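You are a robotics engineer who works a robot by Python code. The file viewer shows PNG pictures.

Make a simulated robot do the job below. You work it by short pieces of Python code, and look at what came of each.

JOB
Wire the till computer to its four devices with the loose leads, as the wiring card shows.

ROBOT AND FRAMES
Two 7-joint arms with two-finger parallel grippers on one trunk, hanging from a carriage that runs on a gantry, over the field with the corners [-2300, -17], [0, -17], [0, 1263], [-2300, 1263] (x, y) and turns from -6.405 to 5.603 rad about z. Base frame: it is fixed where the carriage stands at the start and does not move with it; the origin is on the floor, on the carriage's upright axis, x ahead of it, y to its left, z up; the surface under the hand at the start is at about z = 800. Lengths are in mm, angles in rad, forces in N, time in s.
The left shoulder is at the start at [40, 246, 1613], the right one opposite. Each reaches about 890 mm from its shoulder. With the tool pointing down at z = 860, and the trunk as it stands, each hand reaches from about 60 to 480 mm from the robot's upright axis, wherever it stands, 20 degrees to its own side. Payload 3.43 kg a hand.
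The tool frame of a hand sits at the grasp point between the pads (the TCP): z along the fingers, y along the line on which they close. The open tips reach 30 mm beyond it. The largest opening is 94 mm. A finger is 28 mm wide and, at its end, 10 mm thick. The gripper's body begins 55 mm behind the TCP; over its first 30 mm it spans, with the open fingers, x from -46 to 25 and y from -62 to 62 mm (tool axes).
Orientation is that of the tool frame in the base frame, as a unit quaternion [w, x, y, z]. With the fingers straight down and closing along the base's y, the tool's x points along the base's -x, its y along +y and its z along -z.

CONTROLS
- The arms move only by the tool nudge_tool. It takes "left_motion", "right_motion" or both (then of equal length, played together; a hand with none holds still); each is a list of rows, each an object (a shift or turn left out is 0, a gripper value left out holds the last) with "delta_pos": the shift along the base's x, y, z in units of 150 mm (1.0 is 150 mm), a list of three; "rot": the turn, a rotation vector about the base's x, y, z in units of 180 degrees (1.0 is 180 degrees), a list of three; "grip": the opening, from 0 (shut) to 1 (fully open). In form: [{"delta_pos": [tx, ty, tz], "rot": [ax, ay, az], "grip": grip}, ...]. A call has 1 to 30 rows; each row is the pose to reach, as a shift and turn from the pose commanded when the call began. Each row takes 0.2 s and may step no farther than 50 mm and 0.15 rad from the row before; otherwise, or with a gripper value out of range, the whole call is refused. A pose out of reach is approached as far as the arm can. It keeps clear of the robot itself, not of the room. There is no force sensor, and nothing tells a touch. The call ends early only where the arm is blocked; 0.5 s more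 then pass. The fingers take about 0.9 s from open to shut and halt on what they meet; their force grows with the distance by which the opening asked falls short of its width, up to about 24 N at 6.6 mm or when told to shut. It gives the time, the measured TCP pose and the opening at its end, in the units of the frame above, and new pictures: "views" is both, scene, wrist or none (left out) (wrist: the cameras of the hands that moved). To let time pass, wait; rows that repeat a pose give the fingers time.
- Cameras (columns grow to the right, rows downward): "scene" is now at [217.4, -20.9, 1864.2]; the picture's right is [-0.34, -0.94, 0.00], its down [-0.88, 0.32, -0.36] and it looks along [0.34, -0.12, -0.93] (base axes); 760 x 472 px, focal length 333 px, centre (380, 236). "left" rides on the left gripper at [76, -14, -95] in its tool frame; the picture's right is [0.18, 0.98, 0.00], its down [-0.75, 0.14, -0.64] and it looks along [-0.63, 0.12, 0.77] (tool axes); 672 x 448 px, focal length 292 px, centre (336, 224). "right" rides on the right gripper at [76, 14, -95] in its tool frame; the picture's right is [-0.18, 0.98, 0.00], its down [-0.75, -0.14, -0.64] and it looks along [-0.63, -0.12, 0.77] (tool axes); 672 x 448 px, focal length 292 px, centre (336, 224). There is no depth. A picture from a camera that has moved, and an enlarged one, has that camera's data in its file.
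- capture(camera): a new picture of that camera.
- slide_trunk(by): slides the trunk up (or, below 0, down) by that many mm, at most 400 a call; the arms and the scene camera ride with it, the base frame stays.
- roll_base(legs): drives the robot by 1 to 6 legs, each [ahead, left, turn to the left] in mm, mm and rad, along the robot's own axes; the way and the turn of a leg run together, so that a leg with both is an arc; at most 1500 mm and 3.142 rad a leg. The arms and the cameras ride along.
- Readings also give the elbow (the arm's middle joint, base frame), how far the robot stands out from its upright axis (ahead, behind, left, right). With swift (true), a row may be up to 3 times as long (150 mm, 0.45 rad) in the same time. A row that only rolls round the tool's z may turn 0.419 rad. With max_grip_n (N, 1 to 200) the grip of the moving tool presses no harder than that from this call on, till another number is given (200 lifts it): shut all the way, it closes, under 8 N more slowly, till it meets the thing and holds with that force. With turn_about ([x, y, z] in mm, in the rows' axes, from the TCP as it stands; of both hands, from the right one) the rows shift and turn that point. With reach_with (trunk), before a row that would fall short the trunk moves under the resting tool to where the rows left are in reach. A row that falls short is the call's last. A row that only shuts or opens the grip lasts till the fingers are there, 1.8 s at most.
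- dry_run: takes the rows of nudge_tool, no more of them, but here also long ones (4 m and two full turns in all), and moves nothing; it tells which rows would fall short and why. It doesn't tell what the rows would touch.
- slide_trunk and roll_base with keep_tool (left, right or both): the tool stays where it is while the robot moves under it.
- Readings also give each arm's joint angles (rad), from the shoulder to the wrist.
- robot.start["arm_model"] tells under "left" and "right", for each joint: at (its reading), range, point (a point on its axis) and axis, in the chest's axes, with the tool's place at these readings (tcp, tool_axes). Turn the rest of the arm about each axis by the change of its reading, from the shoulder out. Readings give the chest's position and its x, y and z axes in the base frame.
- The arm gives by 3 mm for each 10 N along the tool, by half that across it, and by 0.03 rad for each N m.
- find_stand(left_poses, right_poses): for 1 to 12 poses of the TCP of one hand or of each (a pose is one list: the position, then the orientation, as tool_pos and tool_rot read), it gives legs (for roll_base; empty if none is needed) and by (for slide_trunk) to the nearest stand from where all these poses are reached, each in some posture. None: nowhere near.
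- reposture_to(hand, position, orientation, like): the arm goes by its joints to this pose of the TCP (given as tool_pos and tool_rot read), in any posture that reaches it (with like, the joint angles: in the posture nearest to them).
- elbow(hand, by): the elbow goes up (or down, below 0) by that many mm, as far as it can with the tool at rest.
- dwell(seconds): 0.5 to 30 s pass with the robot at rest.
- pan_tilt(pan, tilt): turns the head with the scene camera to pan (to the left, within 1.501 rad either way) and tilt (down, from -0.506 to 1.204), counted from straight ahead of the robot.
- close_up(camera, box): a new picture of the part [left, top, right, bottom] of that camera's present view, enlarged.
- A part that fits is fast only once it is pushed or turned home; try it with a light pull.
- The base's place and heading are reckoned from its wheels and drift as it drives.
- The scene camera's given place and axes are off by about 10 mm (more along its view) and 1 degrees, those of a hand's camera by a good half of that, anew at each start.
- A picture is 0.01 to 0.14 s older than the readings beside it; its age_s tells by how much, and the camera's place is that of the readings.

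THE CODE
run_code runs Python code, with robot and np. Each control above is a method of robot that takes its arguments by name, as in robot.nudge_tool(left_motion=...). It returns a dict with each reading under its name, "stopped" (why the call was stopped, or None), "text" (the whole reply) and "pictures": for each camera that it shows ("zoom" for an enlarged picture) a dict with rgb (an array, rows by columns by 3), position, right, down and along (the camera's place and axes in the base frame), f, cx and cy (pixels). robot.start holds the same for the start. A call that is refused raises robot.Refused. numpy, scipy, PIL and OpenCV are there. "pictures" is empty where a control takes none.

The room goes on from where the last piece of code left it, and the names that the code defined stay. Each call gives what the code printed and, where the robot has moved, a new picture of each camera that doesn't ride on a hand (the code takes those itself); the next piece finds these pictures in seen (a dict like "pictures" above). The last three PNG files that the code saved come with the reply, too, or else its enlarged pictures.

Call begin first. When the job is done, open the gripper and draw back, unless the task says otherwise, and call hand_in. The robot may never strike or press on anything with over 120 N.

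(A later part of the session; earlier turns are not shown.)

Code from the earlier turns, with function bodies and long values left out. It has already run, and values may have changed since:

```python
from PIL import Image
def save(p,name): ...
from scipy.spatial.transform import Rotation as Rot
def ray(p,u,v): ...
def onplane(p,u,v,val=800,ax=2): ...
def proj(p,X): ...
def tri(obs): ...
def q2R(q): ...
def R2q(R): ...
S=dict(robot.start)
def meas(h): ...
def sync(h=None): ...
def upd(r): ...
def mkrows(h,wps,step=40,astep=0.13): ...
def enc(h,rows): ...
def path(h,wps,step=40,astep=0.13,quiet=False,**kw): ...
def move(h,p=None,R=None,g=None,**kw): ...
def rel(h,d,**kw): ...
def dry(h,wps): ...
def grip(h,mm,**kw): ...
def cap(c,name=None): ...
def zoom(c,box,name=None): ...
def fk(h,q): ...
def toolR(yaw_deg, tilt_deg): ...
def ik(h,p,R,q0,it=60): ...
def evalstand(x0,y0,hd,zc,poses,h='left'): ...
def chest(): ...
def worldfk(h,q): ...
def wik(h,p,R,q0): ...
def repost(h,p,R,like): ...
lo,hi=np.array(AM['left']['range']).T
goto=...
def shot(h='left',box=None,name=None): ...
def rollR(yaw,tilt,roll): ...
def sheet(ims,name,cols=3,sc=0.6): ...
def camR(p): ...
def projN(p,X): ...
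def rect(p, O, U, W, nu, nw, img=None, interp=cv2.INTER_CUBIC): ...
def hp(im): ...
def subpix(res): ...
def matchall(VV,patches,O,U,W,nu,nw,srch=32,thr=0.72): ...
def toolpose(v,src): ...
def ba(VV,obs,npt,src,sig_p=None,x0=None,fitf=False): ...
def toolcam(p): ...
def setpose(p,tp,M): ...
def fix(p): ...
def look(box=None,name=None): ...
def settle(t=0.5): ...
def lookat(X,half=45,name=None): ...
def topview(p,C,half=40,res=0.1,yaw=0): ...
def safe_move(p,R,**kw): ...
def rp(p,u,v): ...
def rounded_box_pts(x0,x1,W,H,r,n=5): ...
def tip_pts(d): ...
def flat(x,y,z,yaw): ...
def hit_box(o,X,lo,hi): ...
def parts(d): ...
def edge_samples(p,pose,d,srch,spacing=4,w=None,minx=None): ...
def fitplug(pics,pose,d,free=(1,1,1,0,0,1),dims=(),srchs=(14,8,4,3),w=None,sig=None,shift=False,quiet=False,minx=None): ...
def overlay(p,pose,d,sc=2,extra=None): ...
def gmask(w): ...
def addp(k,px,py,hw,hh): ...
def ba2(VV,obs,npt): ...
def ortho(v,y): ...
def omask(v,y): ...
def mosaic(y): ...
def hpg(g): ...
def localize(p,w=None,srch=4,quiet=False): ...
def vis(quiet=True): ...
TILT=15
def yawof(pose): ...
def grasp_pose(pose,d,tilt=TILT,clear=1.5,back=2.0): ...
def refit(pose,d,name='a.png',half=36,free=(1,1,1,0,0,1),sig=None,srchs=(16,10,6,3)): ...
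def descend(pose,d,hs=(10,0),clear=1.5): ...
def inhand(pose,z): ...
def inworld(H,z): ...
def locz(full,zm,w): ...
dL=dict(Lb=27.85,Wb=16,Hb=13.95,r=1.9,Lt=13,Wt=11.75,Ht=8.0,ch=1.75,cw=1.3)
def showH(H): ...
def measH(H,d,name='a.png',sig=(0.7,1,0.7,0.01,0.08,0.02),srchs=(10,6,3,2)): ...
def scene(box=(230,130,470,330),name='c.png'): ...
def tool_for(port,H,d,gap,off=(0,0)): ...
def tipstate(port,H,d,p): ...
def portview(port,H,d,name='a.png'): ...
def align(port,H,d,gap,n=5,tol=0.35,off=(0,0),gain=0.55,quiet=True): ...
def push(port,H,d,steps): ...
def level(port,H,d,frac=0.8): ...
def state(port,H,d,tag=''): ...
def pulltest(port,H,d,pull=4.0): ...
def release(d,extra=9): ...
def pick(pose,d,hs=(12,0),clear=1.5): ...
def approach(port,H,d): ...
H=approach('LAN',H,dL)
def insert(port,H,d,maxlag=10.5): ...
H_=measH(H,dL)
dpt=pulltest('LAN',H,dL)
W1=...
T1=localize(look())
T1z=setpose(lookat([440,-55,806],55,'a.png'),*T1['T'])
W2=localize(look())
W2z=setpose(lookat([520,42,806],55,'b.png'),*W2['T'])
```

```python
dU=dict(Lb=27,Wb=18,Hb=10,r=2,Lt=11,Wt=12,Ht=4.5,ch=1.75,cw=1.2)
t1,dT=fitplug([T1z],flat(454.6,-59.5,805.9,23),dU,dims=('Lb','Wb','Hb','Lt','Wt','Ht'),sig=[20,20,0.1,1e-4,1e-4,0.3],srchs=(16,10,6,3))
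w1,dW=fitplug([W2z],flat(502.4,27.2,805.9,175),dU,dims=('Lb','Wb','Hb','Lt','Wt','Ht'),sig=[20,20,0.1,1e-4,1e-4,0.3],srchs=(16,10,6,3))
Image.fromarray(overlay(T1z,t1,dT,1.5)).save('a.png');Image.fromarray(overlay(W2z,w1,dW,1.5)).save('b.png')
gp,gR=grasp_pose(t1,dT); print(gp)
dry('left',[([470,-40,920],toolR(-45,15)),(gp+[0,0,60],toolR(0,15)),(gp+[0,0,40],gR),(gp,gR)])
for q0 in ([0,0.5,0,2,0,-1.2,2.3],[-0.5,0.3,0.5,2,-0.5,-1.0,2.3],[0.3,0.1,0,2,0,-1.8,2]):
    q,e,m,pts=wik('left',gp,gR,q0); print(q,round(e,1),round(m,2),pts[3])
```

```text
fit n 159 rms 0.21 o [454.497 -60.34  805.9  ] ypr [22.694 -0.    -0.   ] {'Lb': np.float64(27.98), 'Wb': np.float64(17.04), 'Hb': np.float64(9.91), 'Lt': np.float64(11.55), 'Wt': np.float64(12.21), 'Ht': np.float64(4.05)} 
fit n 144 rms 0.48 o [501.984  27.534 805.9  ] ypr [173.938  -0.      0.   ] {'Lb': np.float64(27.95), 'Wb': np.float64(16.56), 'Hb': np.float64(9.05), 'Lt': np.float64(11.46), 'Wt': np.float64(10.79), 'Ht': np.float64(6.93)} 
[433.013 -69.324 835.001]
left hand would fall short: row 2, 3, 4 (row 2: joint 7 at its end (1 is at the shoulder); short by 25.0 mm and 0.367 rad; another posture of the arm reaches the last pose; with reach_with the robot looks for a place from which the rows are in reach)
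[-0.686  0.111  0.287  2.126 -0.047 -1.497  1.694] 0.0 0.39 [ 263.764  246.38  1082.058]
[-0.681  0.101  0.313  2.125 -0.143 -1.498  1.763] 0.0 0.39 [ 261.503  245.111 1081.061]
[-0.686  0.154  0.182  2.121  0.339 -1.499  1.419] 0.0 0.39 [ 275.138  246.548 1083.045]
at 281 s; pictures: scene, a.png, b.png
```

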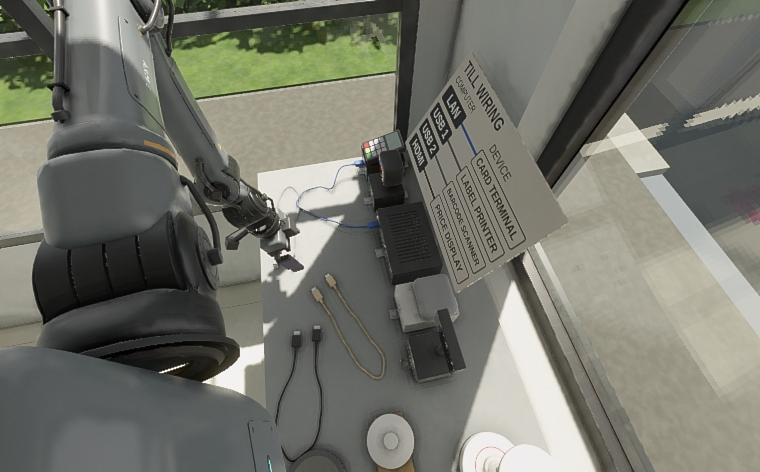

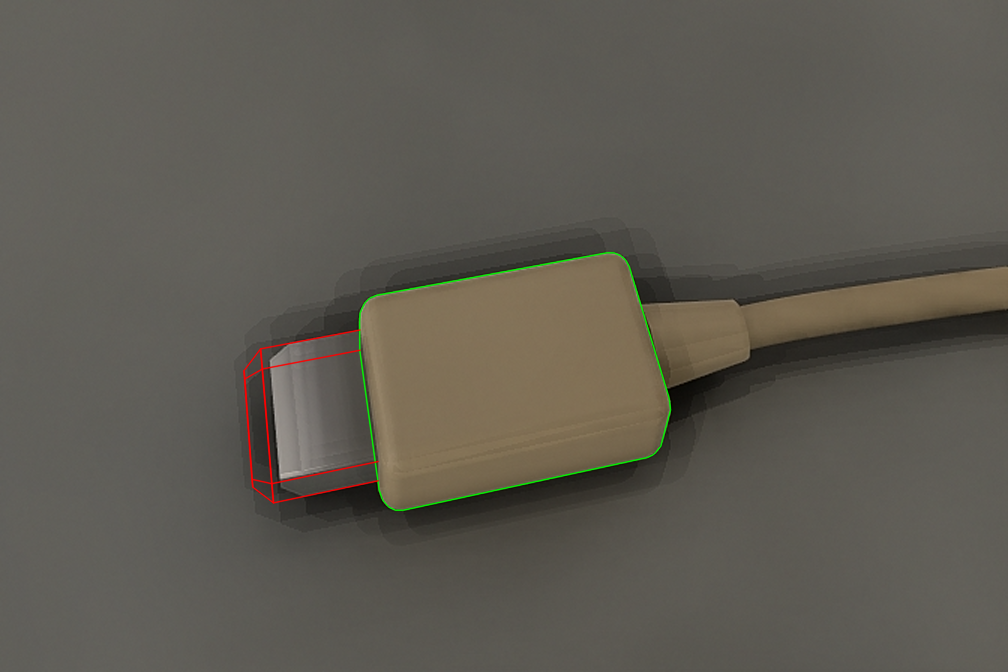

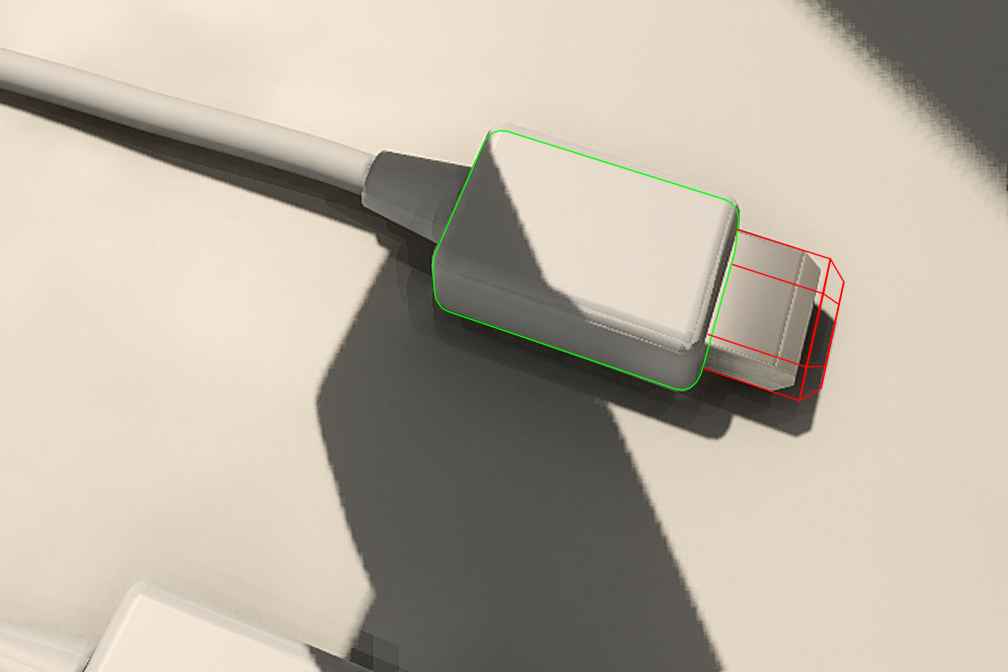

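```python
dU=dict(Lb=28,Wb=17,Hb=10,r=2,Lt=9,Wt=12,Ht=4.5,ch=1.75,cw=1.2)
t1,dT=fitplug([T1z],t1,dU,dims=('Lt','Wt','Ht','ch','cw'),sig=[20,20,0.1,1e-4,1e-4,0.3],srchs=(5,3,2))
w1,dW=fitplug([W2z],w1,dU,dims=('Lt','Wt','Ht','ch','cw'),sig=[20,20,0.1,1e-4,1e-4,0.3],srchs=(5,3,2))
Image.fromarray(overlay(T1z,t1,dT,1.5)).save('a.png');Image.fromarray(overlay(W2z,w1,dW,1.5)).save('b.png')
grip('left',31)
safe_move([480,-20,970],toolR(-60,15))
p=gp+[0,10,120]
for q0 in ([-0.7,0.5,0.2,2.1,0,-1.3,2.0],[-0.7,0.9,0,2.2,0,-1.0,2.6],[-0.6,1.1,-0.4,2.2,0,-1.0,2.6]):
    q,e,m,pts=wik('left',p,gR,q0); print(q,round(e,1),round(m,2),pts[3])
```

```text
fit n 163 rms 0.10 o [454.505 -60.338 805.898] ypr [22.681 -0.     0.   ] {'Lt': np.float64(9.02), 'Wt': np.float64(12.27), 'Ht': np.float64(3.93), 'ch': np.float64(1.99), 'cw': np.float64(0.84)} 
fit n 153 rms 0.18 o [502.017  27.365 805.891] ypr [173.045  -0.     -0.   ] {'Lt': np.float64(9.01), 'Wt': np.float64(12.04), 'Ht': np.float64(4.47), 'ch': np.float64(2.01), 'cw': np.float64(0.86)} 
left open 31.5 None
left at [480.9 -19.5 970.1] err [0.9 0.5 0.1] rerr [0.005 0.005 0.004] open 31.5 t 283.4
   q [-0.042, 2.059, -1.34, 2.45, 0.077, -0.501, 2.005] elbow [559.1, 90.6, 1493.4]
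[-0.72   0.095  0.355  2.461  0.169 -1.8    1.427] 0.0 0.05 [ 258.606  255.876 1088.557]
[-0.698  0.037  0.397  2.462  0.074 -1.799  1.449] 0.0 0.05 [ 241.396  248.619 1083.149]
[-0.678 -0.009  0.432  2.462 -0.005 -1.799  1.467] 0.0 0.05 [ 227.638  241.532 1078.923]
at 283 s; pictures: scene, a.png, b.png
```

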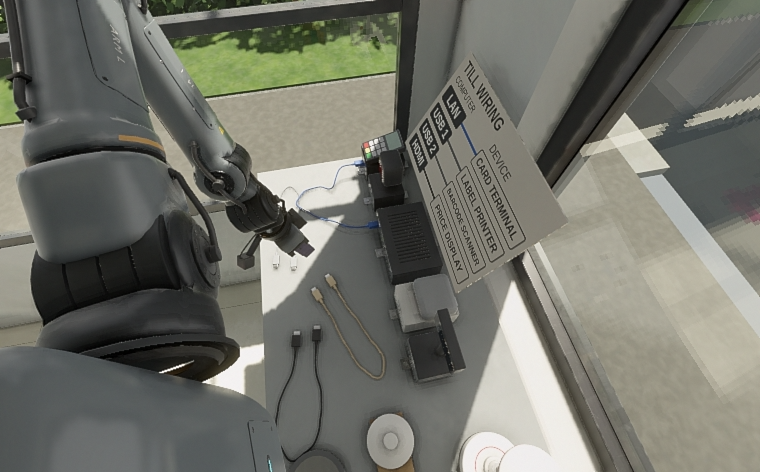

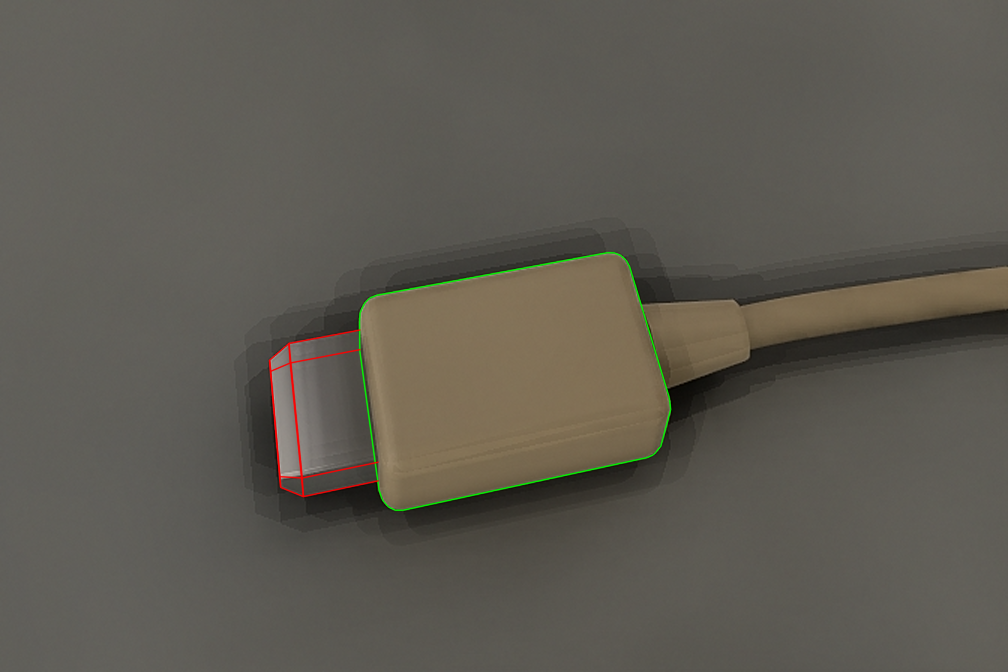

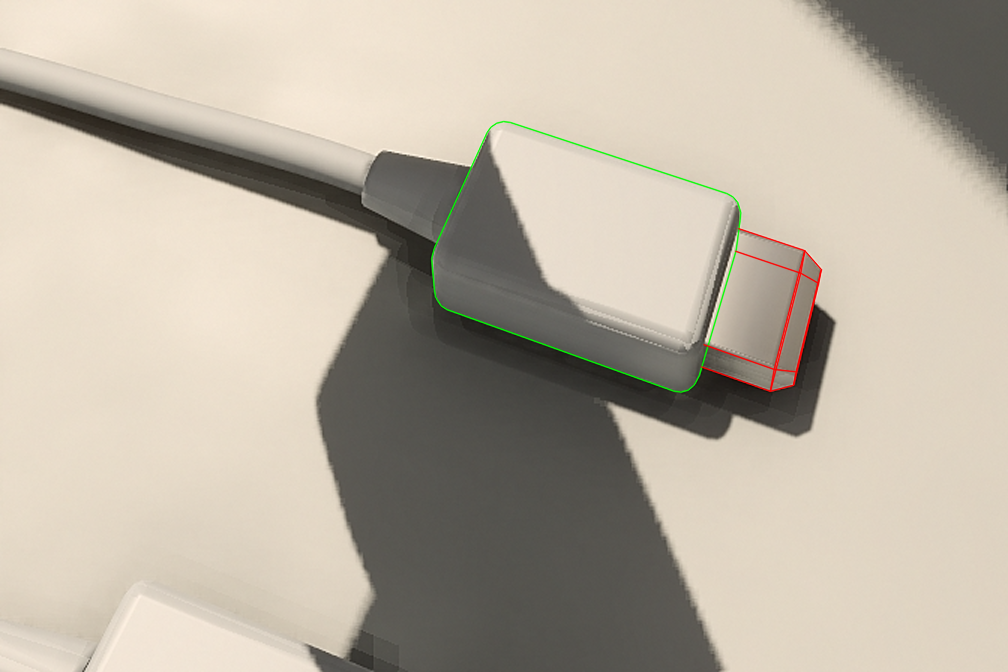

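```python
dU=dict(Lb=28,Wb=17,Hb=10,r=2,Lt=9,Wt=12,Ht=4.5,ch=2.0,cw=0.85)
r=upd(robot.slide_trunk(by=40)); sync()
goto(-60,170,S['robot x, y, heading'][2]); goto(-60,170,-1.05); print(S['left_tool_pos'],S['right_tool_pos'],S['chest position'])
p=np.array([430,-30,960.]); R=toolR(-30,15)
q,e,m,pts=wik('left',p,R,[-0.2,0.3,0,1.8,0,-1.1,0.6]); print(q,round(e,1),round(m,2),pts[3])
r=dry('left',[(p,R)])
upd(robot.pan_tilt(pan=0.6,tilt=1.1));
```

```text
None [-58.9, 165.2, -1.414]
None [-61.9, 170.8, -1.047]
[413.4, 276.0, 1008.8] [-349.8, -374.2, 1309.2] [-62.8, 170.8, 1401.6]
[-0.139  0.117  0.071  2.009  0.058 -1.645  0.426] 0.0 0.36 [ 198.553  293.554 1064.201]
every row is in reach
at 289 s; pictures: scene
```

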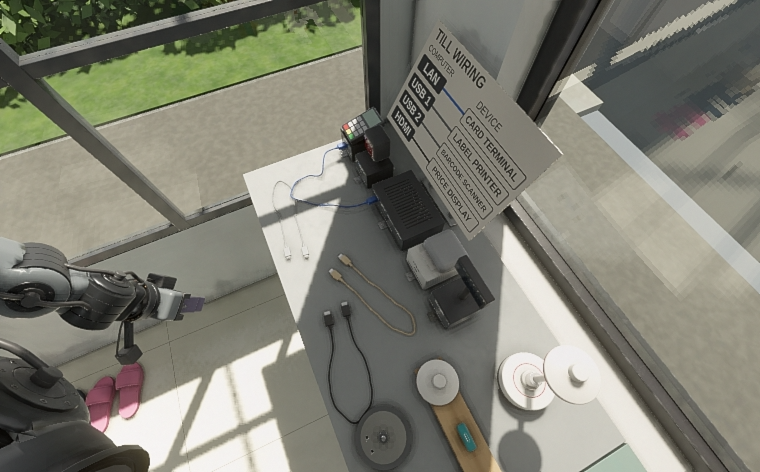

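```python
safe_move([440,-60,930],toolR(-80,15)); settle(); p=localize(look(),srch=10)
r=upd(robot.elbow(hand='left',by=-120)); print(r['stopped'],S['left_joint angles'],S['left_elbow'],S['left_tool_pos'])
gp,gR=grasp_pose(t1,dU)
dry('left',[(gp+[0,0,90],toolR(-30,15)),(gp+[0,0,60],gR),(gp,gR),(gp+[0,0,60],gR),([370,-20,980],toolR(-40,15)),([324,-60,940],toolR(-90,15)),([324,-195,870],toolR(-90,15))]);
```

```text
left at [439.9 -61.3 931.4] err [-0.1 -1.3  1.4] rerr [ 0.003  0.    -0.002] open 31.5 t 291.7
   q [0.468, 0.96, -0.773, 1.747, -1.147, -0.586, 1.559] elbow [460.3, 293.6, 1219.0]
loc n 11 med px 0.02 shift [-0.303  0.213 -0.328] [-0.606  1.199 -1.932] sd [0.116 0.176 0.249]
None [0.19, 0.641, -0.19, 1.693, -1.436, -0.864, 1.347] [381.5, 286.7, 1137.0] [440.1, -61.4, 931.4]
left hand would fall short: row 2, 3, 6 (row 2: joint 5, 7 at its end (1 is at the shoulder); short by 15.0 mm and 0.541 rad; another posture of the arm reaches the last pose; with reach_with the robot looks for a place from which the rows are in reach)
at 294 s; pictures: scene
```

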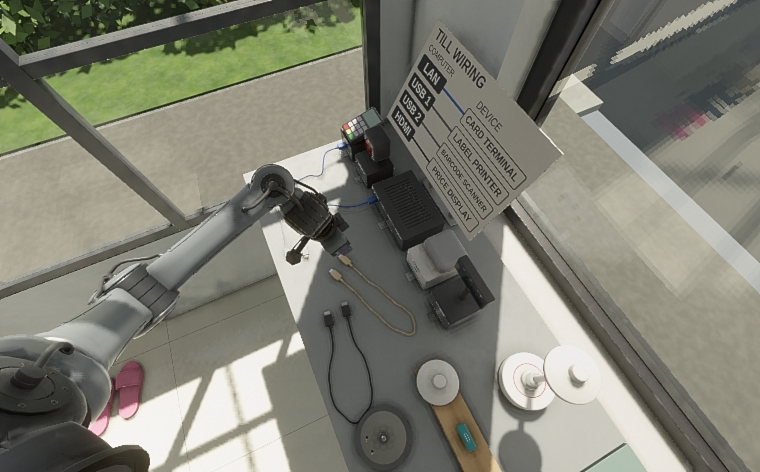

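```python
def family(p,R,n=40,seed=0,stand=None):
    rng=np.random.default_rng(seed); c,B=chest() if stand is None else stand; out=[]
    pl=B.T@(np.array(p,float)-c); Rl=B.T@R.as_matrix()
    for j2 in np.arange(-1.5,1.51,0.25):
        sols=[]
        for q0 in ([0,0.3,j2,1.8,0,-1.4,0.5],[0,0.9,j2,1.8,-0.8,-0.8,1.5],[0,0.2,j2,1.8,0.8,-1.4,-0.5],[0,1.4,j2,1.8,-0.5,-0.4,2.2]):
            q=np.array(q0,float); idx=[0,1,3,4,5,6]
            for k in range(30):
                t,M,pts,axs=fk('left',q); e=np.r_[(pl-t)/300,Rot.from_matrix(Rl@M.T).as_rotvec()]
                if abs(e).max()<1e-4: break
                J=np.vstack([np.cross(axs,t-pts).T/300,axs.T])[:,idx]; dq=J.T@np.linalg.solve(J@J.T+1e-4*np.eye(6),e); q[idx]+=dq*min(1,0.5/abs(dq).max())
            if abs(e).max()<1e-3 and (q>lo).all() and (q<hi).all() and not any(abs(q-s).max()<0.05 for s in sols): sols.append(q)
        out+=sols
    return out
for nm,(p,R) in dict(grasp=(gp,gR),mid=([370,-20,980],toolR(-40,15)),ins=([324,-190,870],toolR(-90,15)),u1=([522,-190,870],toolR(-90,15))).items():
    print(nm); [print('  ',q) for q in family(p,R)]
```

```text
grasp
   [ 0.079  0.243 -0.25   1.477  0.12  -1.523  1.557]
   [ 0.183  0.051 -0.25   1.309  1.188 -1.391  0.499]
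   [ 0.246  0.353 -0.25   1.328 -1.123 -1.422  2.73 ]
mid
   [ 1.036  1.021 -1.5    2.116 -1.31  -0.691  2.927]
   [ 0.836  1.004 -1.25   2.105 -1.412 -0.737  2.894]
   [-0.071  0.496 -0.5    2.134  1.129 -1.769 -0.146]
   [-0.201  0.313 -0.25   2.169  0.619 -1.709  0.084]
   [-0.252  0.1    0.     2.184 -0.007 -1.688  0.392]
   [-0.198 -0.123  0.25   2.167 -0.658 -1.712  0.711]
   [-0.06  -0.33   0.5    2.125 -1.214 -1.785  0.956]
ins
   [ 0.95   0.585 -1.5    1.428 -0.903 -0.496  1.647]
   [ 0.795  0.57  -1.25   1.412 -0.978 -0.605  1.516]
   [ 0.645  0.525 -1.     1.398 -1.039 -0.726  1.375]
   [ 0.506  0.449 -0.75   1.387 -1.08  -0.863  1.215]
   [ 0.378  0.339 -0.5    1.386 -1.085 -1.018  1.013]
   [ 0.257  0.186 -0.25   1.409 -0.991 -1.193  0.705]
u1
   [ 1.048  0.617 -1.5    0.905 -0.867 -0.1    1.242]
   [ 0.947  0.603 -1.25   0.874 -0.94  -0.226  1.099]
   [ 0.852  0.572 -1.     0.848 -0.993 -0.367  0.957]
   [ 0.764  0.528 -0.75   0.832 -1.024 -0.52   0.81 ]
   [ 0.683  0.468 -0.5    0.829 -1.03  -0.686  0.652]
   [ 0.609  0.39  -0.25   0.845 -0.999 -0.863  0.469]
   [ 0.54   0.287  0.     0.891 -0.902 -1.048  0.227]
   [ 0.473  0.128  0.25   0.991 -0.606 -1.242 -0.208]
   [ 0.572 -0.145  0.5    1.002  0.564 -1.255 -1.478]
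at 294 s; pictures: none, as the robot has not moved
```

```python
st=(np.array([-5,70,1570.]),Rot.from_euler('z',-1.35).as_matrix())
for nm,(p,R) in dict(grasp=(gp,gR),mid=([370,-20,950],toolR(-40,15)),ins=([324,-190,870],toolR(-90,15)),u1=([522,-190,870],toolR(-90,15)),blk=([300,35,835],toolR(-10,15)),disp=([204,-190,870],toolR(-90,15))).items():
    print(nm); [print('  ',q) for q in family(p,R,stand=st)[::2]]
```

```text
grasp
   [-0.066  0.706 -0.75   1.263 -0.493 -0.872  2.952]
   [-0.298  0.437 -0.25   1.293 -0.189 -1.006  2.263]
   [-0.277 -0.034  0.25   1.276  0.389 -0.943  1.173]
mid
   [ 0.143  1.159 -1.5    1.926  0.011 -0.924  2.17 ]
   [-0.276  1.098 -1.     1.926  0.011 -0.923  1.947]
   [-0.643  0.877 -0.5    1.926  0.011 -0.921  1.595]
   [-0.818  0.292  0.     1.926  0.006 -0.918  0.88 ]
ins
   [ 0.419  0.786 -1.5    1.424 -0.258 -0.574  1.461]
   [ 0.099  0.72  -1.     1.421 -0.308 -0.639  1.127]
   [-0.169  0.509 -0.5    1.42  -0.322 -0.731  0.688]
   [-0.306  0.11   0.     1.426 -0.226 -0.846  0.016]
   [-0.202 -0.354  0.5    1.432  0.023 -0.895 -0.832]
u1
   [ 0.498  0.922 -1.5    1.09  -0.302 -0.115  1.366]
   [ 0.244  0.872 -1.     1.07  -0.446 -0.2    1.086]
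   [ 0.044  0.734 -0.5    1.045 -0.572 -0.341  0.758]
   [-0.059  0.504  0.     1.028 -0.642 -0.557  0.337]
   [-0.036  0.2    0.5    1.05  -0.548 -0.827 -0.243]
   [ 0.172 -0.112  1.     1.105 -0.077 -1.013 -1.153]
   [ 0.517 -0.188  1.5    1.069  0.447 -0.91  -2.058]
blk
   [ 0.013  0.777 -1.5    1.508  0.089 -0.968  2.621]
   [-0.346  0.668 -1.     1.501  0.273 -0.92   2.101]
   [-0.61   0.373 -0.5    1.492  0.394 -0.808  1.506]
   [-0.691 -0.075  0.     1.494  0.372 -0.651  0.874]
disp
   [ 0.371  0.59  -1.5    1.446 -0.226 -0.794  1.469]
   [ 0.023  0.506 -1.     1.45  -0.132 -0.846  0.967]
   [-0.267  0.219 -0.5    1.452  0.039 -0.864  0.293]
   [-0.37  -0.255  0.     1.447  0.217 -0.802 -0.521]
at 294 s; pictures: none, as the robot has not moved
```

```python
r=upd(robot.slide_trunk(by=168)); sync()
ok=safe_move([400,190,1080],toolR(-60,15))
if ok:
    goto(-5,70,-1.35); print(S['left_tool_pos'],S['right_tool_pos'],S['chest position'])
    p=np.array([420,-30,980.]); R=toolR(-20,15)
    F_=family(p,R); q=min(F_,key=lambda q:abs(q[2]-0.0)); print(q)
    repost('left',p,R,q); upd(robot.pan_tilt(pan=1.1,tilt=1.2))
    dry('left',[(gp+[0,0,60],gR),(gp,gR),(gp+[0,0,60],gR),([370,-20,960],toolR(-40,15)),([324,-60,930],toolR(-90,15)),([324,-195,870],toolR(-90,15))]);
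```

```text
left at [ 402.3  190.4 1082.5] err [2.3 0.4 2.5] rerr [ 0.001 -0.    -0.003] open 31.5 t 298.2
   q [-0.902, 0.698, 0.414, 2.185, -0.951, -0.738, 1.255] elbow [276.5, 531.5, 1391.9]
None [-6.3, 68.9, -1.359]
[439.9, -52.8, 1081.7] [-447.6, -360.7, 1477.3] [-6.2, 70.3, 1569.9]
[-0.785  0.589  0.     1.972 -0.29  -1.046  1.713]
left None [419.9, -30.4, 980.5] [-0.794, 0.543, 0.031, 1.976, -0.274, -1.049, 1.644] [375.1, 299.3, 1344.2]
every row is in reach
at 303 s; pictures: scene
```

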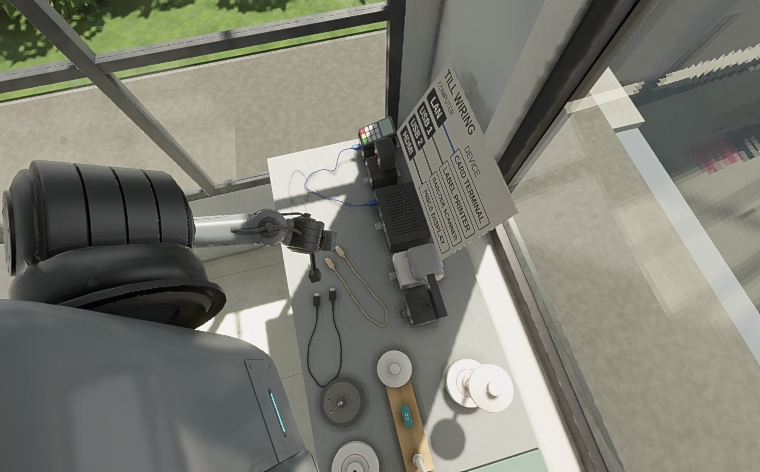

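```python
safe_move([440,-90,900],toolR(-60,15)); settle(); localize(look(),srch=8)
safe_move(gp+[0,0,40],gR); settle(); localize(look(),srch=8)
t1,z=refit(t1,dU,srchs=(14,8,5,3),sig=[20,20,1,1e-4,1e-4,0.3]); look(name='b.png');
```

```text
left at [439.7 -88.1 899.6] err [-0.3  1.9 -0.4] rerr [ 0.003 -0.002  0.007] open 31.5 t 305.1
   q [-0.482, 0.714, -0.271, 1.595, -0.305, -0.684, 1.192] elbow [432.1, 219.0, 1323.7]
loc n 9 med px 0.01 shift [-0.134 -0.16   0.398] [-0.286  0.281 -0.256] sd [0.105 0.097 0.185]
left at [431.8 -69.  874.8] err [-1.219  0.318 -0.201] rerr [-0.002 -0.     0.006] open 31.5 t 308.4
   q [-0.422, 0.246, 0.012, 1.489, 0.049, -1.126, 1.799] elbow [301.2, 203.7, 1256.8]
localize: too few 1
fit n 217 rms 0.46 o [454.521 -60.467 805.493] ypr [22.635  0.    -0.   ] {}
at 309 s; pictures: scene, a.png, b.png
```

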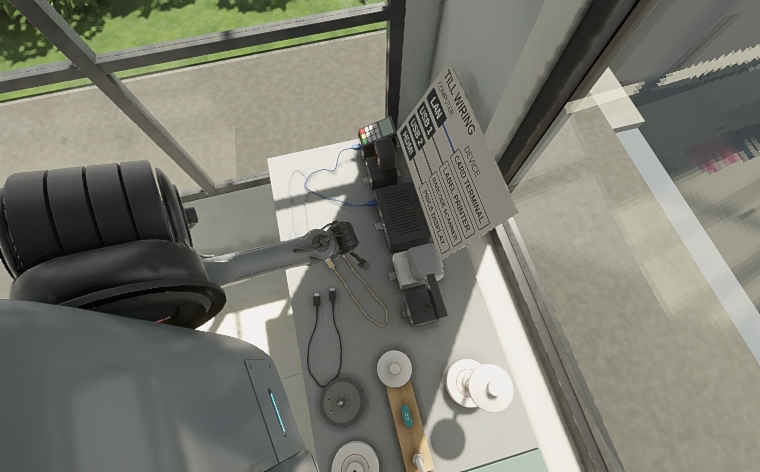

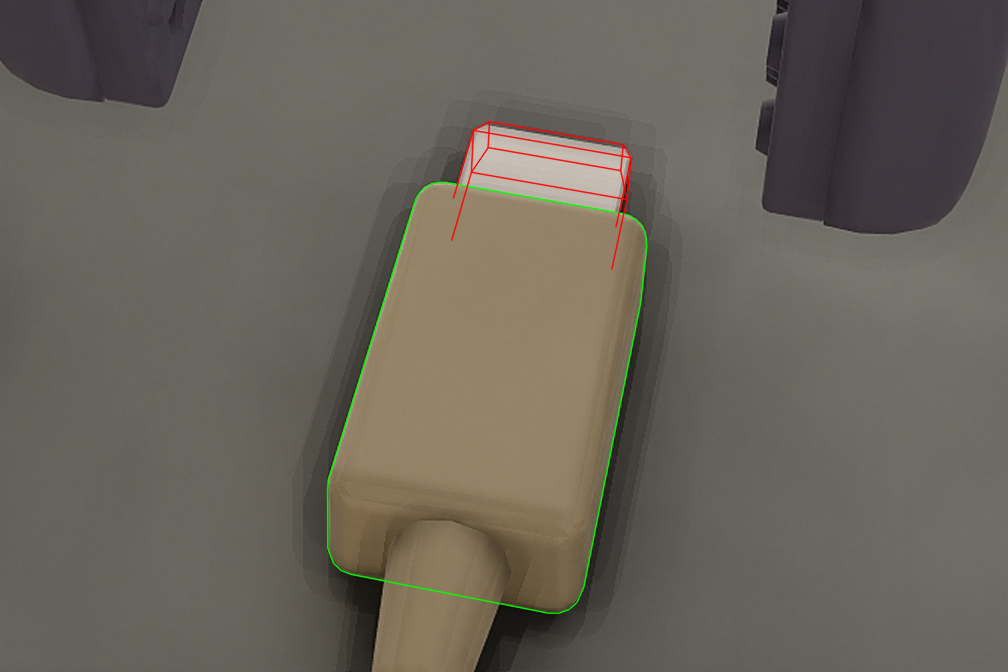

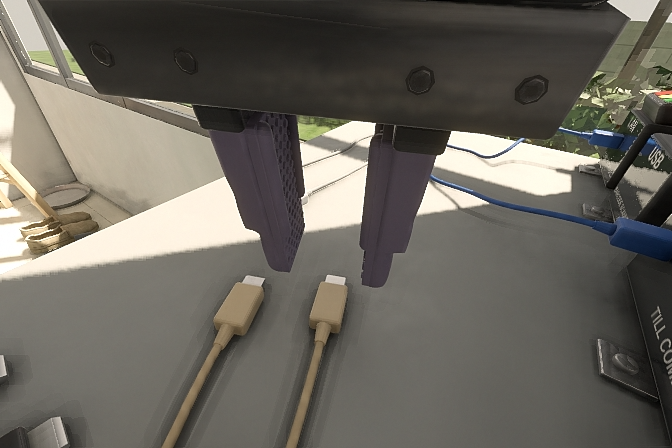

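```python
H=pick(t1,dU,clear=1.0)
```

```text
fit n 198 rms 0.36 o [454.222 -60.638 805.889] ypr [22.638  0.    -0.   ] {} 
left at [433.8 -69.7 846.4] err [ 0.201 -0.296 -0.265] rerr [-0.002  0.002  0.001] open 31.5 t 309.8
fit n 179 rms 0.44 o [454.392 -60.151 805.881] ypr [22.751  0.     0.   ] {} 
left at [433.3 -67.9 835.2] err [-0.143  1.135  0.661] rerr [-0.002  0.002  0.001] open 31.5 t 311.1
fit n 191 rms 0.53 o [454.8   -58.764 805.91 ] ypr [22.663  0.    -0.   ] {} 
tool - wanted [-0.534 -0.224  0.091] [-0.004  0.001  0.002]
fit n 168 rms 0.35 o [454.751 -58.8   805.988] ypr [22.663  0.    -0.   ] {} 
in hand [-15.667   0.033  33.757] ypr vs nominal [-0.098 -0.126  0.175]
left open 15.9 None
opening 15.9
fit n 100 rms 0.40 o [454.462 -58.771 806.134] ypr [23.327  0.701  0.128] {} 
in hand [-15.472   0.173  33.5  ] ypr vs nominal [0.569 0.572 0.301]
left at [432.5 -67.7 893.5] err [-0.943  1.335 -1.039] rerr [-0.004  0.001  0.   ] open 15.9 t 315.0
fit n 107 rms 0.44 o [454.056 -58.805 865.237] ypr [23.217  1.016  0.31 ] {} 
in hand [-15.452   0.137  33.492] ypr vs nominal [0.517 0.911 0.486]
at 315 s; pictures: scene, a.png, b.png
```

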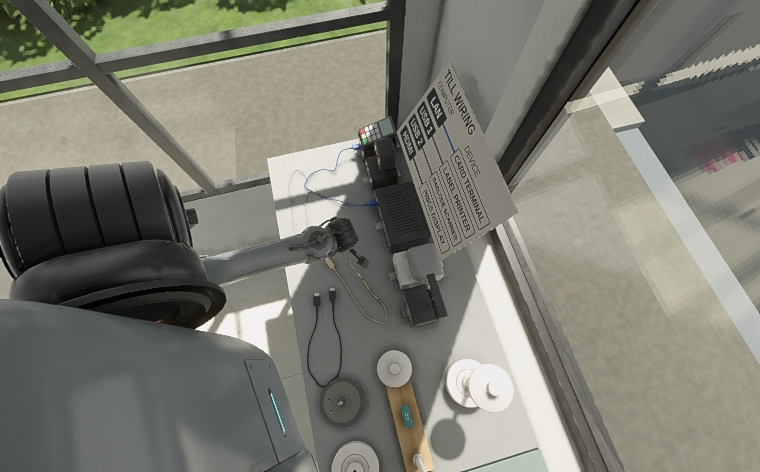

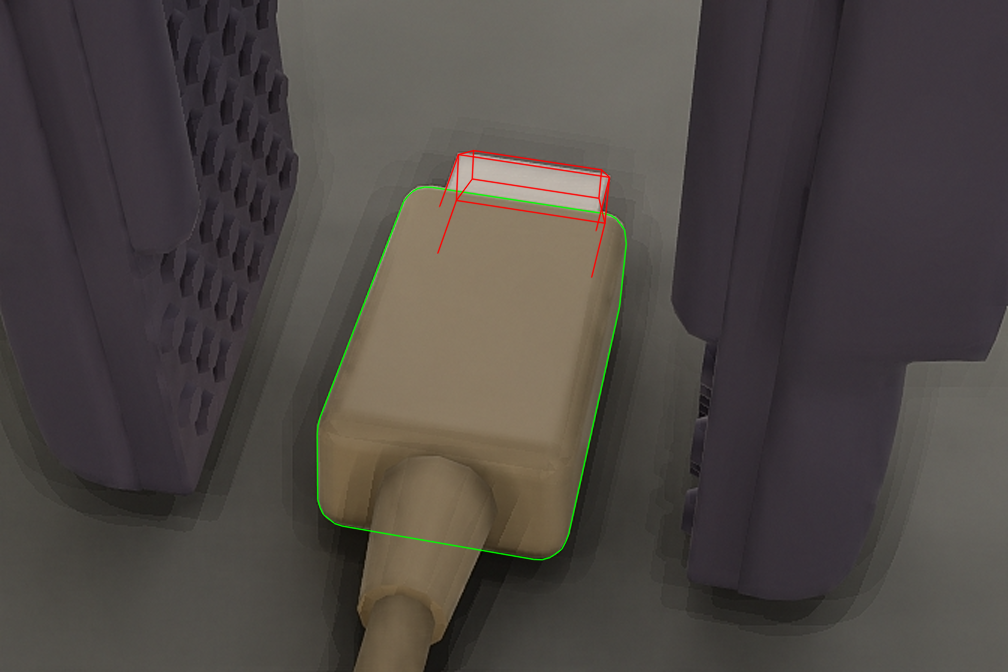

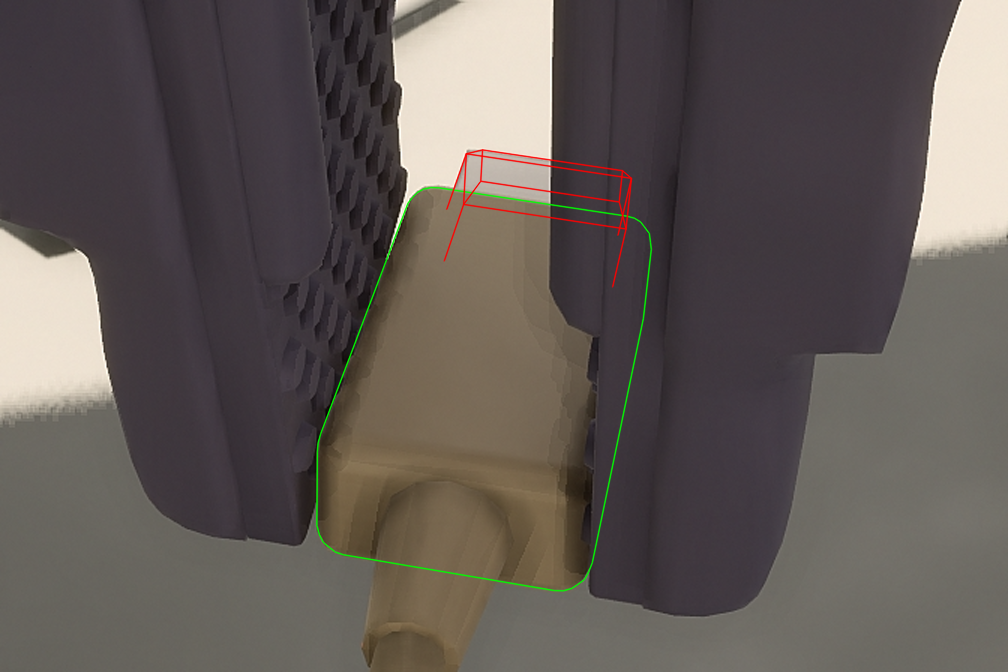

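```python
safe_move([385,-80,970],toolR(-10,TILT),step=25,astep=0.1); settle()
safe_move([320,-90,980],toolR(-90,TILT),step=25,astep=0.1); settle()
SB=(250,150,490,380); scene(SB,'a.png'); look(name='b.png');
```

```text
left at [385.4 -79.3 970.9] err [0.4 0.7 0.9] rerr [ 0.002 -0.     0.003] open 15.9 t 317.1
   q [-0.607, 0.445, -0.119, 1.918, -0.075, -1.227, 1.623] elbow [351.1, 259.6, 1296.8]
left at [320.1 -88.9 979.1] err [ 0.1  1.1 -0.9] rerr [-0.001 -0.002 -0.003] open 15.9 t 320.8
   q [-0.517, 0.878, -0.468, 1.993, -0.311, -0.836, 0.99] elbow [469.8, 220.2, 1358.3]
at 321 s; pictures: scene, a.png, b.png
```

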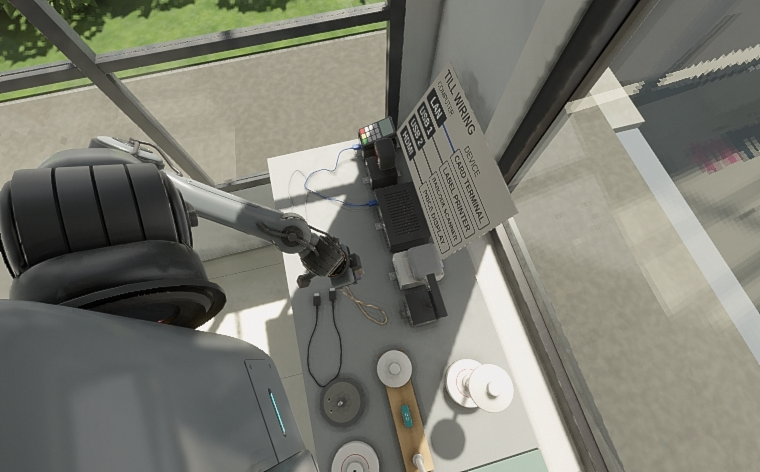

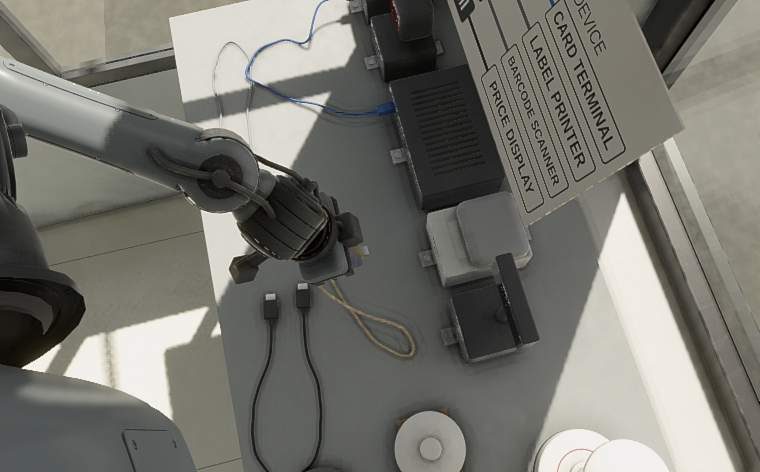

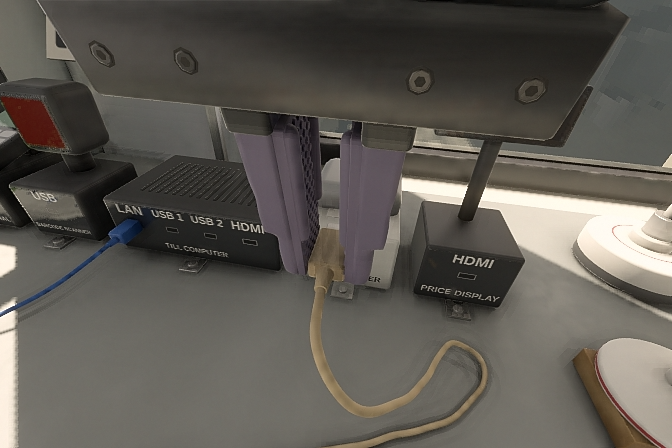

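```python
H=approach('pUSB',H,dU); scene(SB);
```

```text
left at [ 324.8 -139.6  886.2] err [ 0.132  1.558 -2.761] rerr [-0.    -0.007 -0.001] open 15.9 t 322.7
   q [-0.283, 0.667, -0.578, 1.587, -0.257, -0.696, 0.805] elbow [421.5, 175.2, 1297.1]
left at [ 324.9 -166.   869.1] err [0.232 0.158 0.139] rerr [-0.    -0.007 -0.001] open 15.9 t 323.6
   q [-0.199, 0.606, -0.59, 1.468, -0.274, -0.672, 0.775] elbow [407.7, 149.9, 1281.5]
fit n 100 rms 0.33 o [ 324.985 -189.228  841.208] ypr [-90.296  -1.087   0.412] {} 
in hand [-15.565   0.054  33.218] ypr vs nominal [ 0.267 -0.162  0.51 ]
 tip x,gap,z [ 0.768 21.14   0.355] ypr [-0.242 -1.045  0.417] loc
 tip x,gap,z [ 0.134 11.613 -0.509] ypr [ 0.262  0.149 -0.134] loc
 tip x,gap,z [ 0.134 11.613 -0.508] ypr [ 0.263  0.15  -0.134] loc
 tip x,gap,z [-0.638  4.185 -0.559] ypr [ 0.26   0.146 -0.125] loc
 tip x,gap,z [-0.903  3.173  0.415] ypr [ 0.263  0.141 -0.13 ] loc
 tip x,gap,z [0.15  2.872 0.385] ypr [ 0.26   0.148 -0.124] loc
at 329 s; pictures: scene, b.png, c.png
```

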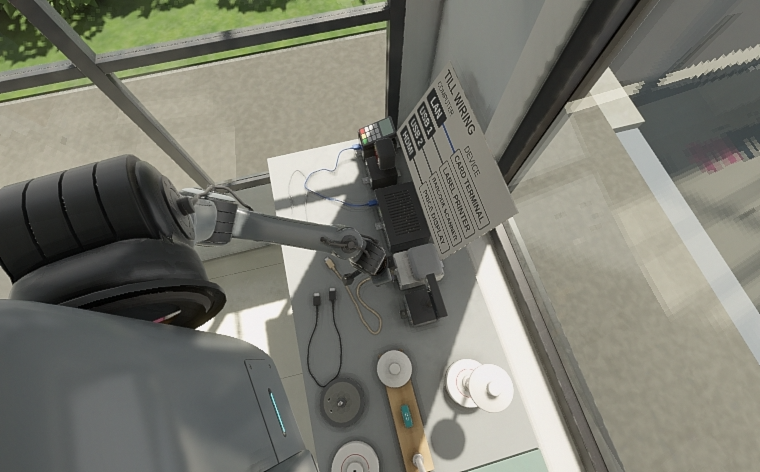

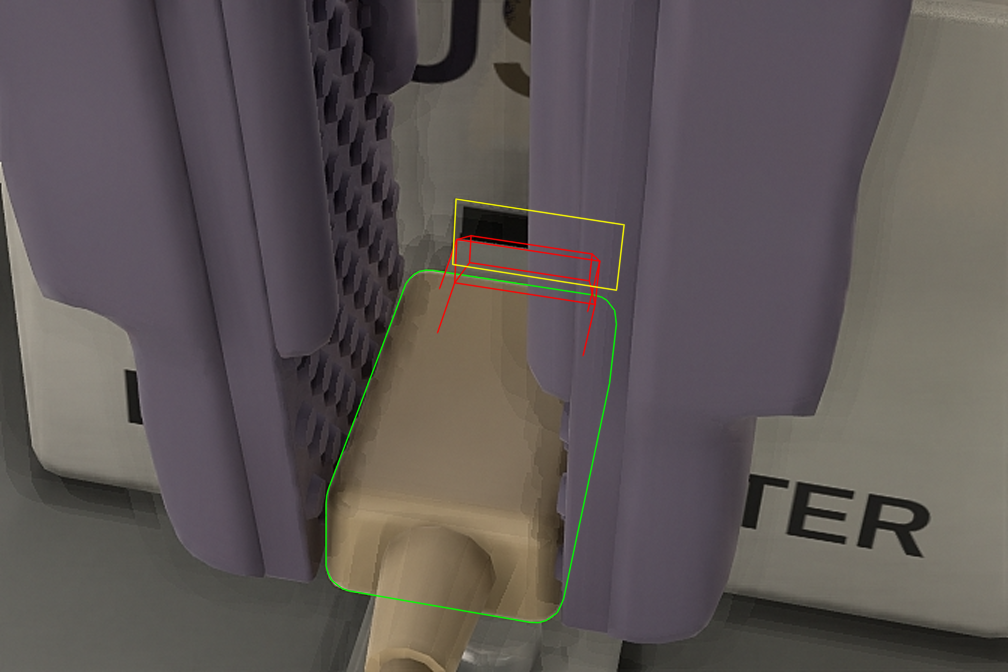

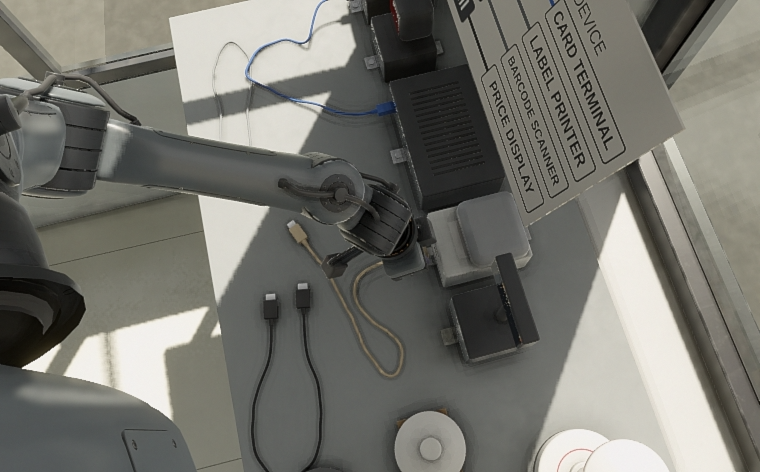

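```python
ok=insert('pUSB',H,dU); H_=measH(H,dU); print(tipstate('pUSB',H_,dU,vis()))
```

```text
start tip [0.151 2.872 0.385] ypr [ 0.26   0.147 -0.124] lag [-0.013  0.417  0.02 ]
push 3.9 tip [ 0.314 -0.249 -0.17 ] ypr [ 0.273  0.119 -0.11 ] lag [ 0.211  1.183 -0.36 ]
push 2.5 tip [ 0.209 -1.433 -0.167] ypr [ 0.202  0.25  -0.192] lag [ 0.187  2.434 -0.282]
push 2.5 tip [ 0.498 -2.448 -0.168] ypr [ 0.2    0.431 -0.149] lag [ 0.456  3.829 -0.18 ]
push 2.5 tip [ 0.221 -3.902 -0.191] ypr [ 0.136  0.317 -0.23 ] lag [ 0.255  4.932 -0.268]
push 2.5 tip [ 0.252 -4.318 -0.183] ypr [ 0.032  0.628 -0.267] lag [ 0.363  6.861 -0.086]
push 2.5 tip [ 0.229 -5.236 -0.204] ypr [ 0.042  0.827 -0.192] lag [0.298 8.343 0.006]
level (array([ 0.164, -8.053, -0.151]), array([-0.081, -0.097, -0.018])) lag [ 0.279  5.656 -0.194]
push 2.5 tip [ 0.213 -9.125 -0.173] ypr [-0.09  -0.028 -0.049] lag [ 0.348  7.05  -0.178]
HOME
fit n 89 rms 0.31 o [ 323.946 -220.104  840.851] ypr [-90.202  -0.211  -0.106] {} 
in hand [-15.618   0.059  33.251] ypr vs nominal [ 0.178 -0.304  0.481]
(array([ 0.203, -9.186, -0.169]), array([-0.178, -0.171, -0.078]))
at 337 s; pictures: scene, a.png
```

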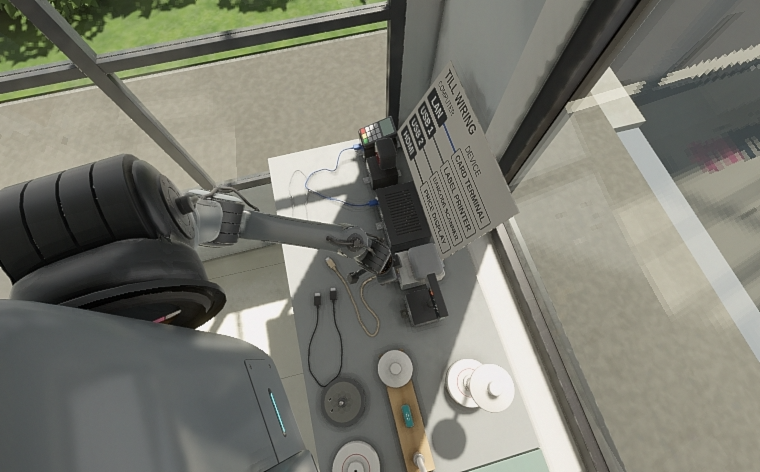

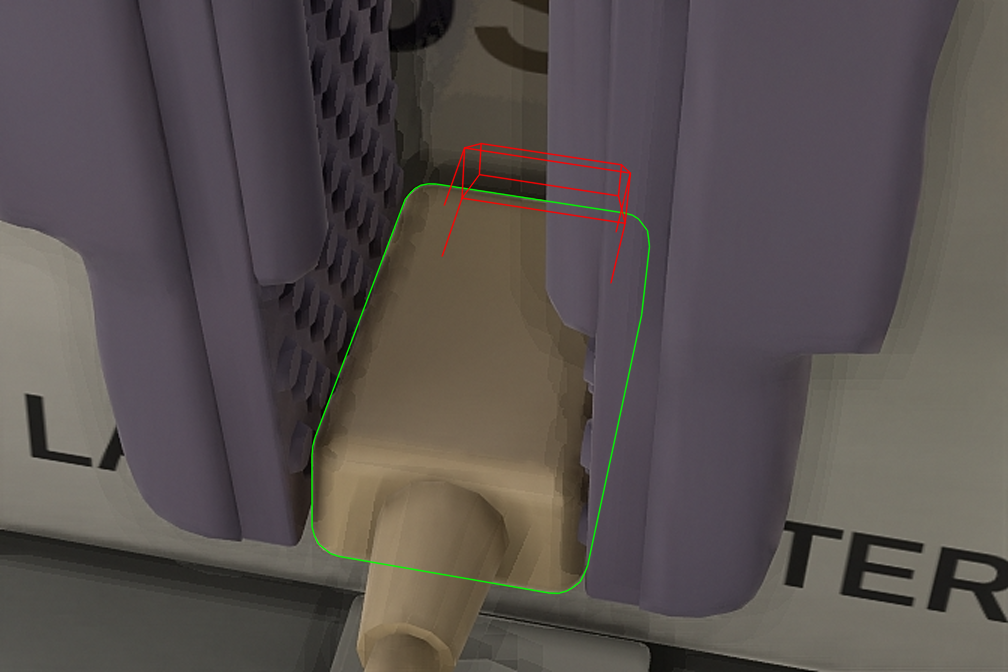

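```python
def finish(port,H,d):
    t0,_,_=state(port,H,d,'in'); rel('left',[0,-1.5,0],step=2,quiet=True); settle(); t1_,_,_=state(port,H,d,'more')
    dpt=pulltest(port,H,d)
    if dpt<-d['Lt']+0.35 and dpt-t1_[1]<0.3: release(d); return True
    print('NOT SURE'); return False
if finish('pUSB',H,dU):
    grip('left',31); t2=flat(425.5,-17.5,805.9,24); gp,gR=grasp_pose(t2,dU)
    safe_move([370,-70,925],toolR(-40,15)); safe_move(gp+[0,0,40],gR); settle()
    t2,z=refit(t2,dU,srchs=(30,20,12,6,3),sig=[20,20,0.5,1e-4,1e-4,0.3]); look(name='b.png');
```

```text
in tip [ 0.213 -9.125 -0.174] ypr [-0.09  -0.027 -0.049] lag [ 0.349  7.049 -0.177]
more tip [ 0.217 -9.146 -0.2  ] ypr [-0.054  0.119 -0.025] lag [ 0.321  8.457 -0.121]
home tip [ 0.217 -9.146 -0.201] ypr [-0.054  0.118 -0.025] lag [ 0.321  8.457 -0.122]
eased tip [ 0.223 -9.15  -0.088] ypr [ 0.094 -0.535 -0.049] lag [ 0.253  0.817 -0.381]
pulled tip [ 0.235 -9.106 -0.023] ypr [ 0.158 -1.014 -0.097] lag [ 0.253 -2.908 -0.592]
reseat tip [ 0.213 -9.107 -0.124] ypr [ 0.002 -0.185 -0.024] lag [ 0.284  4.689 -0.217]
eased tip [ 0.219 -9.116 -0.06 ] ypr [ 0.102 -0.487 -0.035] lag [ 0.238  1.138 -0.326]
left open 26.0 None
left at [ 324.2 -160.8  927.2] err [-0.748  2.17  -0.986] rerr [ 0.002 -0.002  0.001] open 26.0 t 346.9
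left open 31.1 None
left at [368.9 -71.1 924.8] err [-1.1 -1.1 -0.2] rerr [ 0.002 -0.003  0.007] open 31.1 t 350.1
   q [-0.592, 0.593, -0.302, 1.796, -0.049, -0.946, 1.321] elbow [392.2, 251.4, 1317.1]
left at [405.8 -27.2 872.8] err [ 1.574 -0.228 -2.201] rerr [-0.002  0.003  0.008] open 31.1 t 352.2
   q [-0.532, 0.204, 0.002, 1.559, 0.152, -1.093, 1.749] elbow [280.5, 234.6, 1265.8]
fit n 216 rms 0.42 o [425.73  -20.852 805.669] ypr [22.644  0.    -0.   ] {}
at 353 s; pictures: scene, a.png, b.png
```

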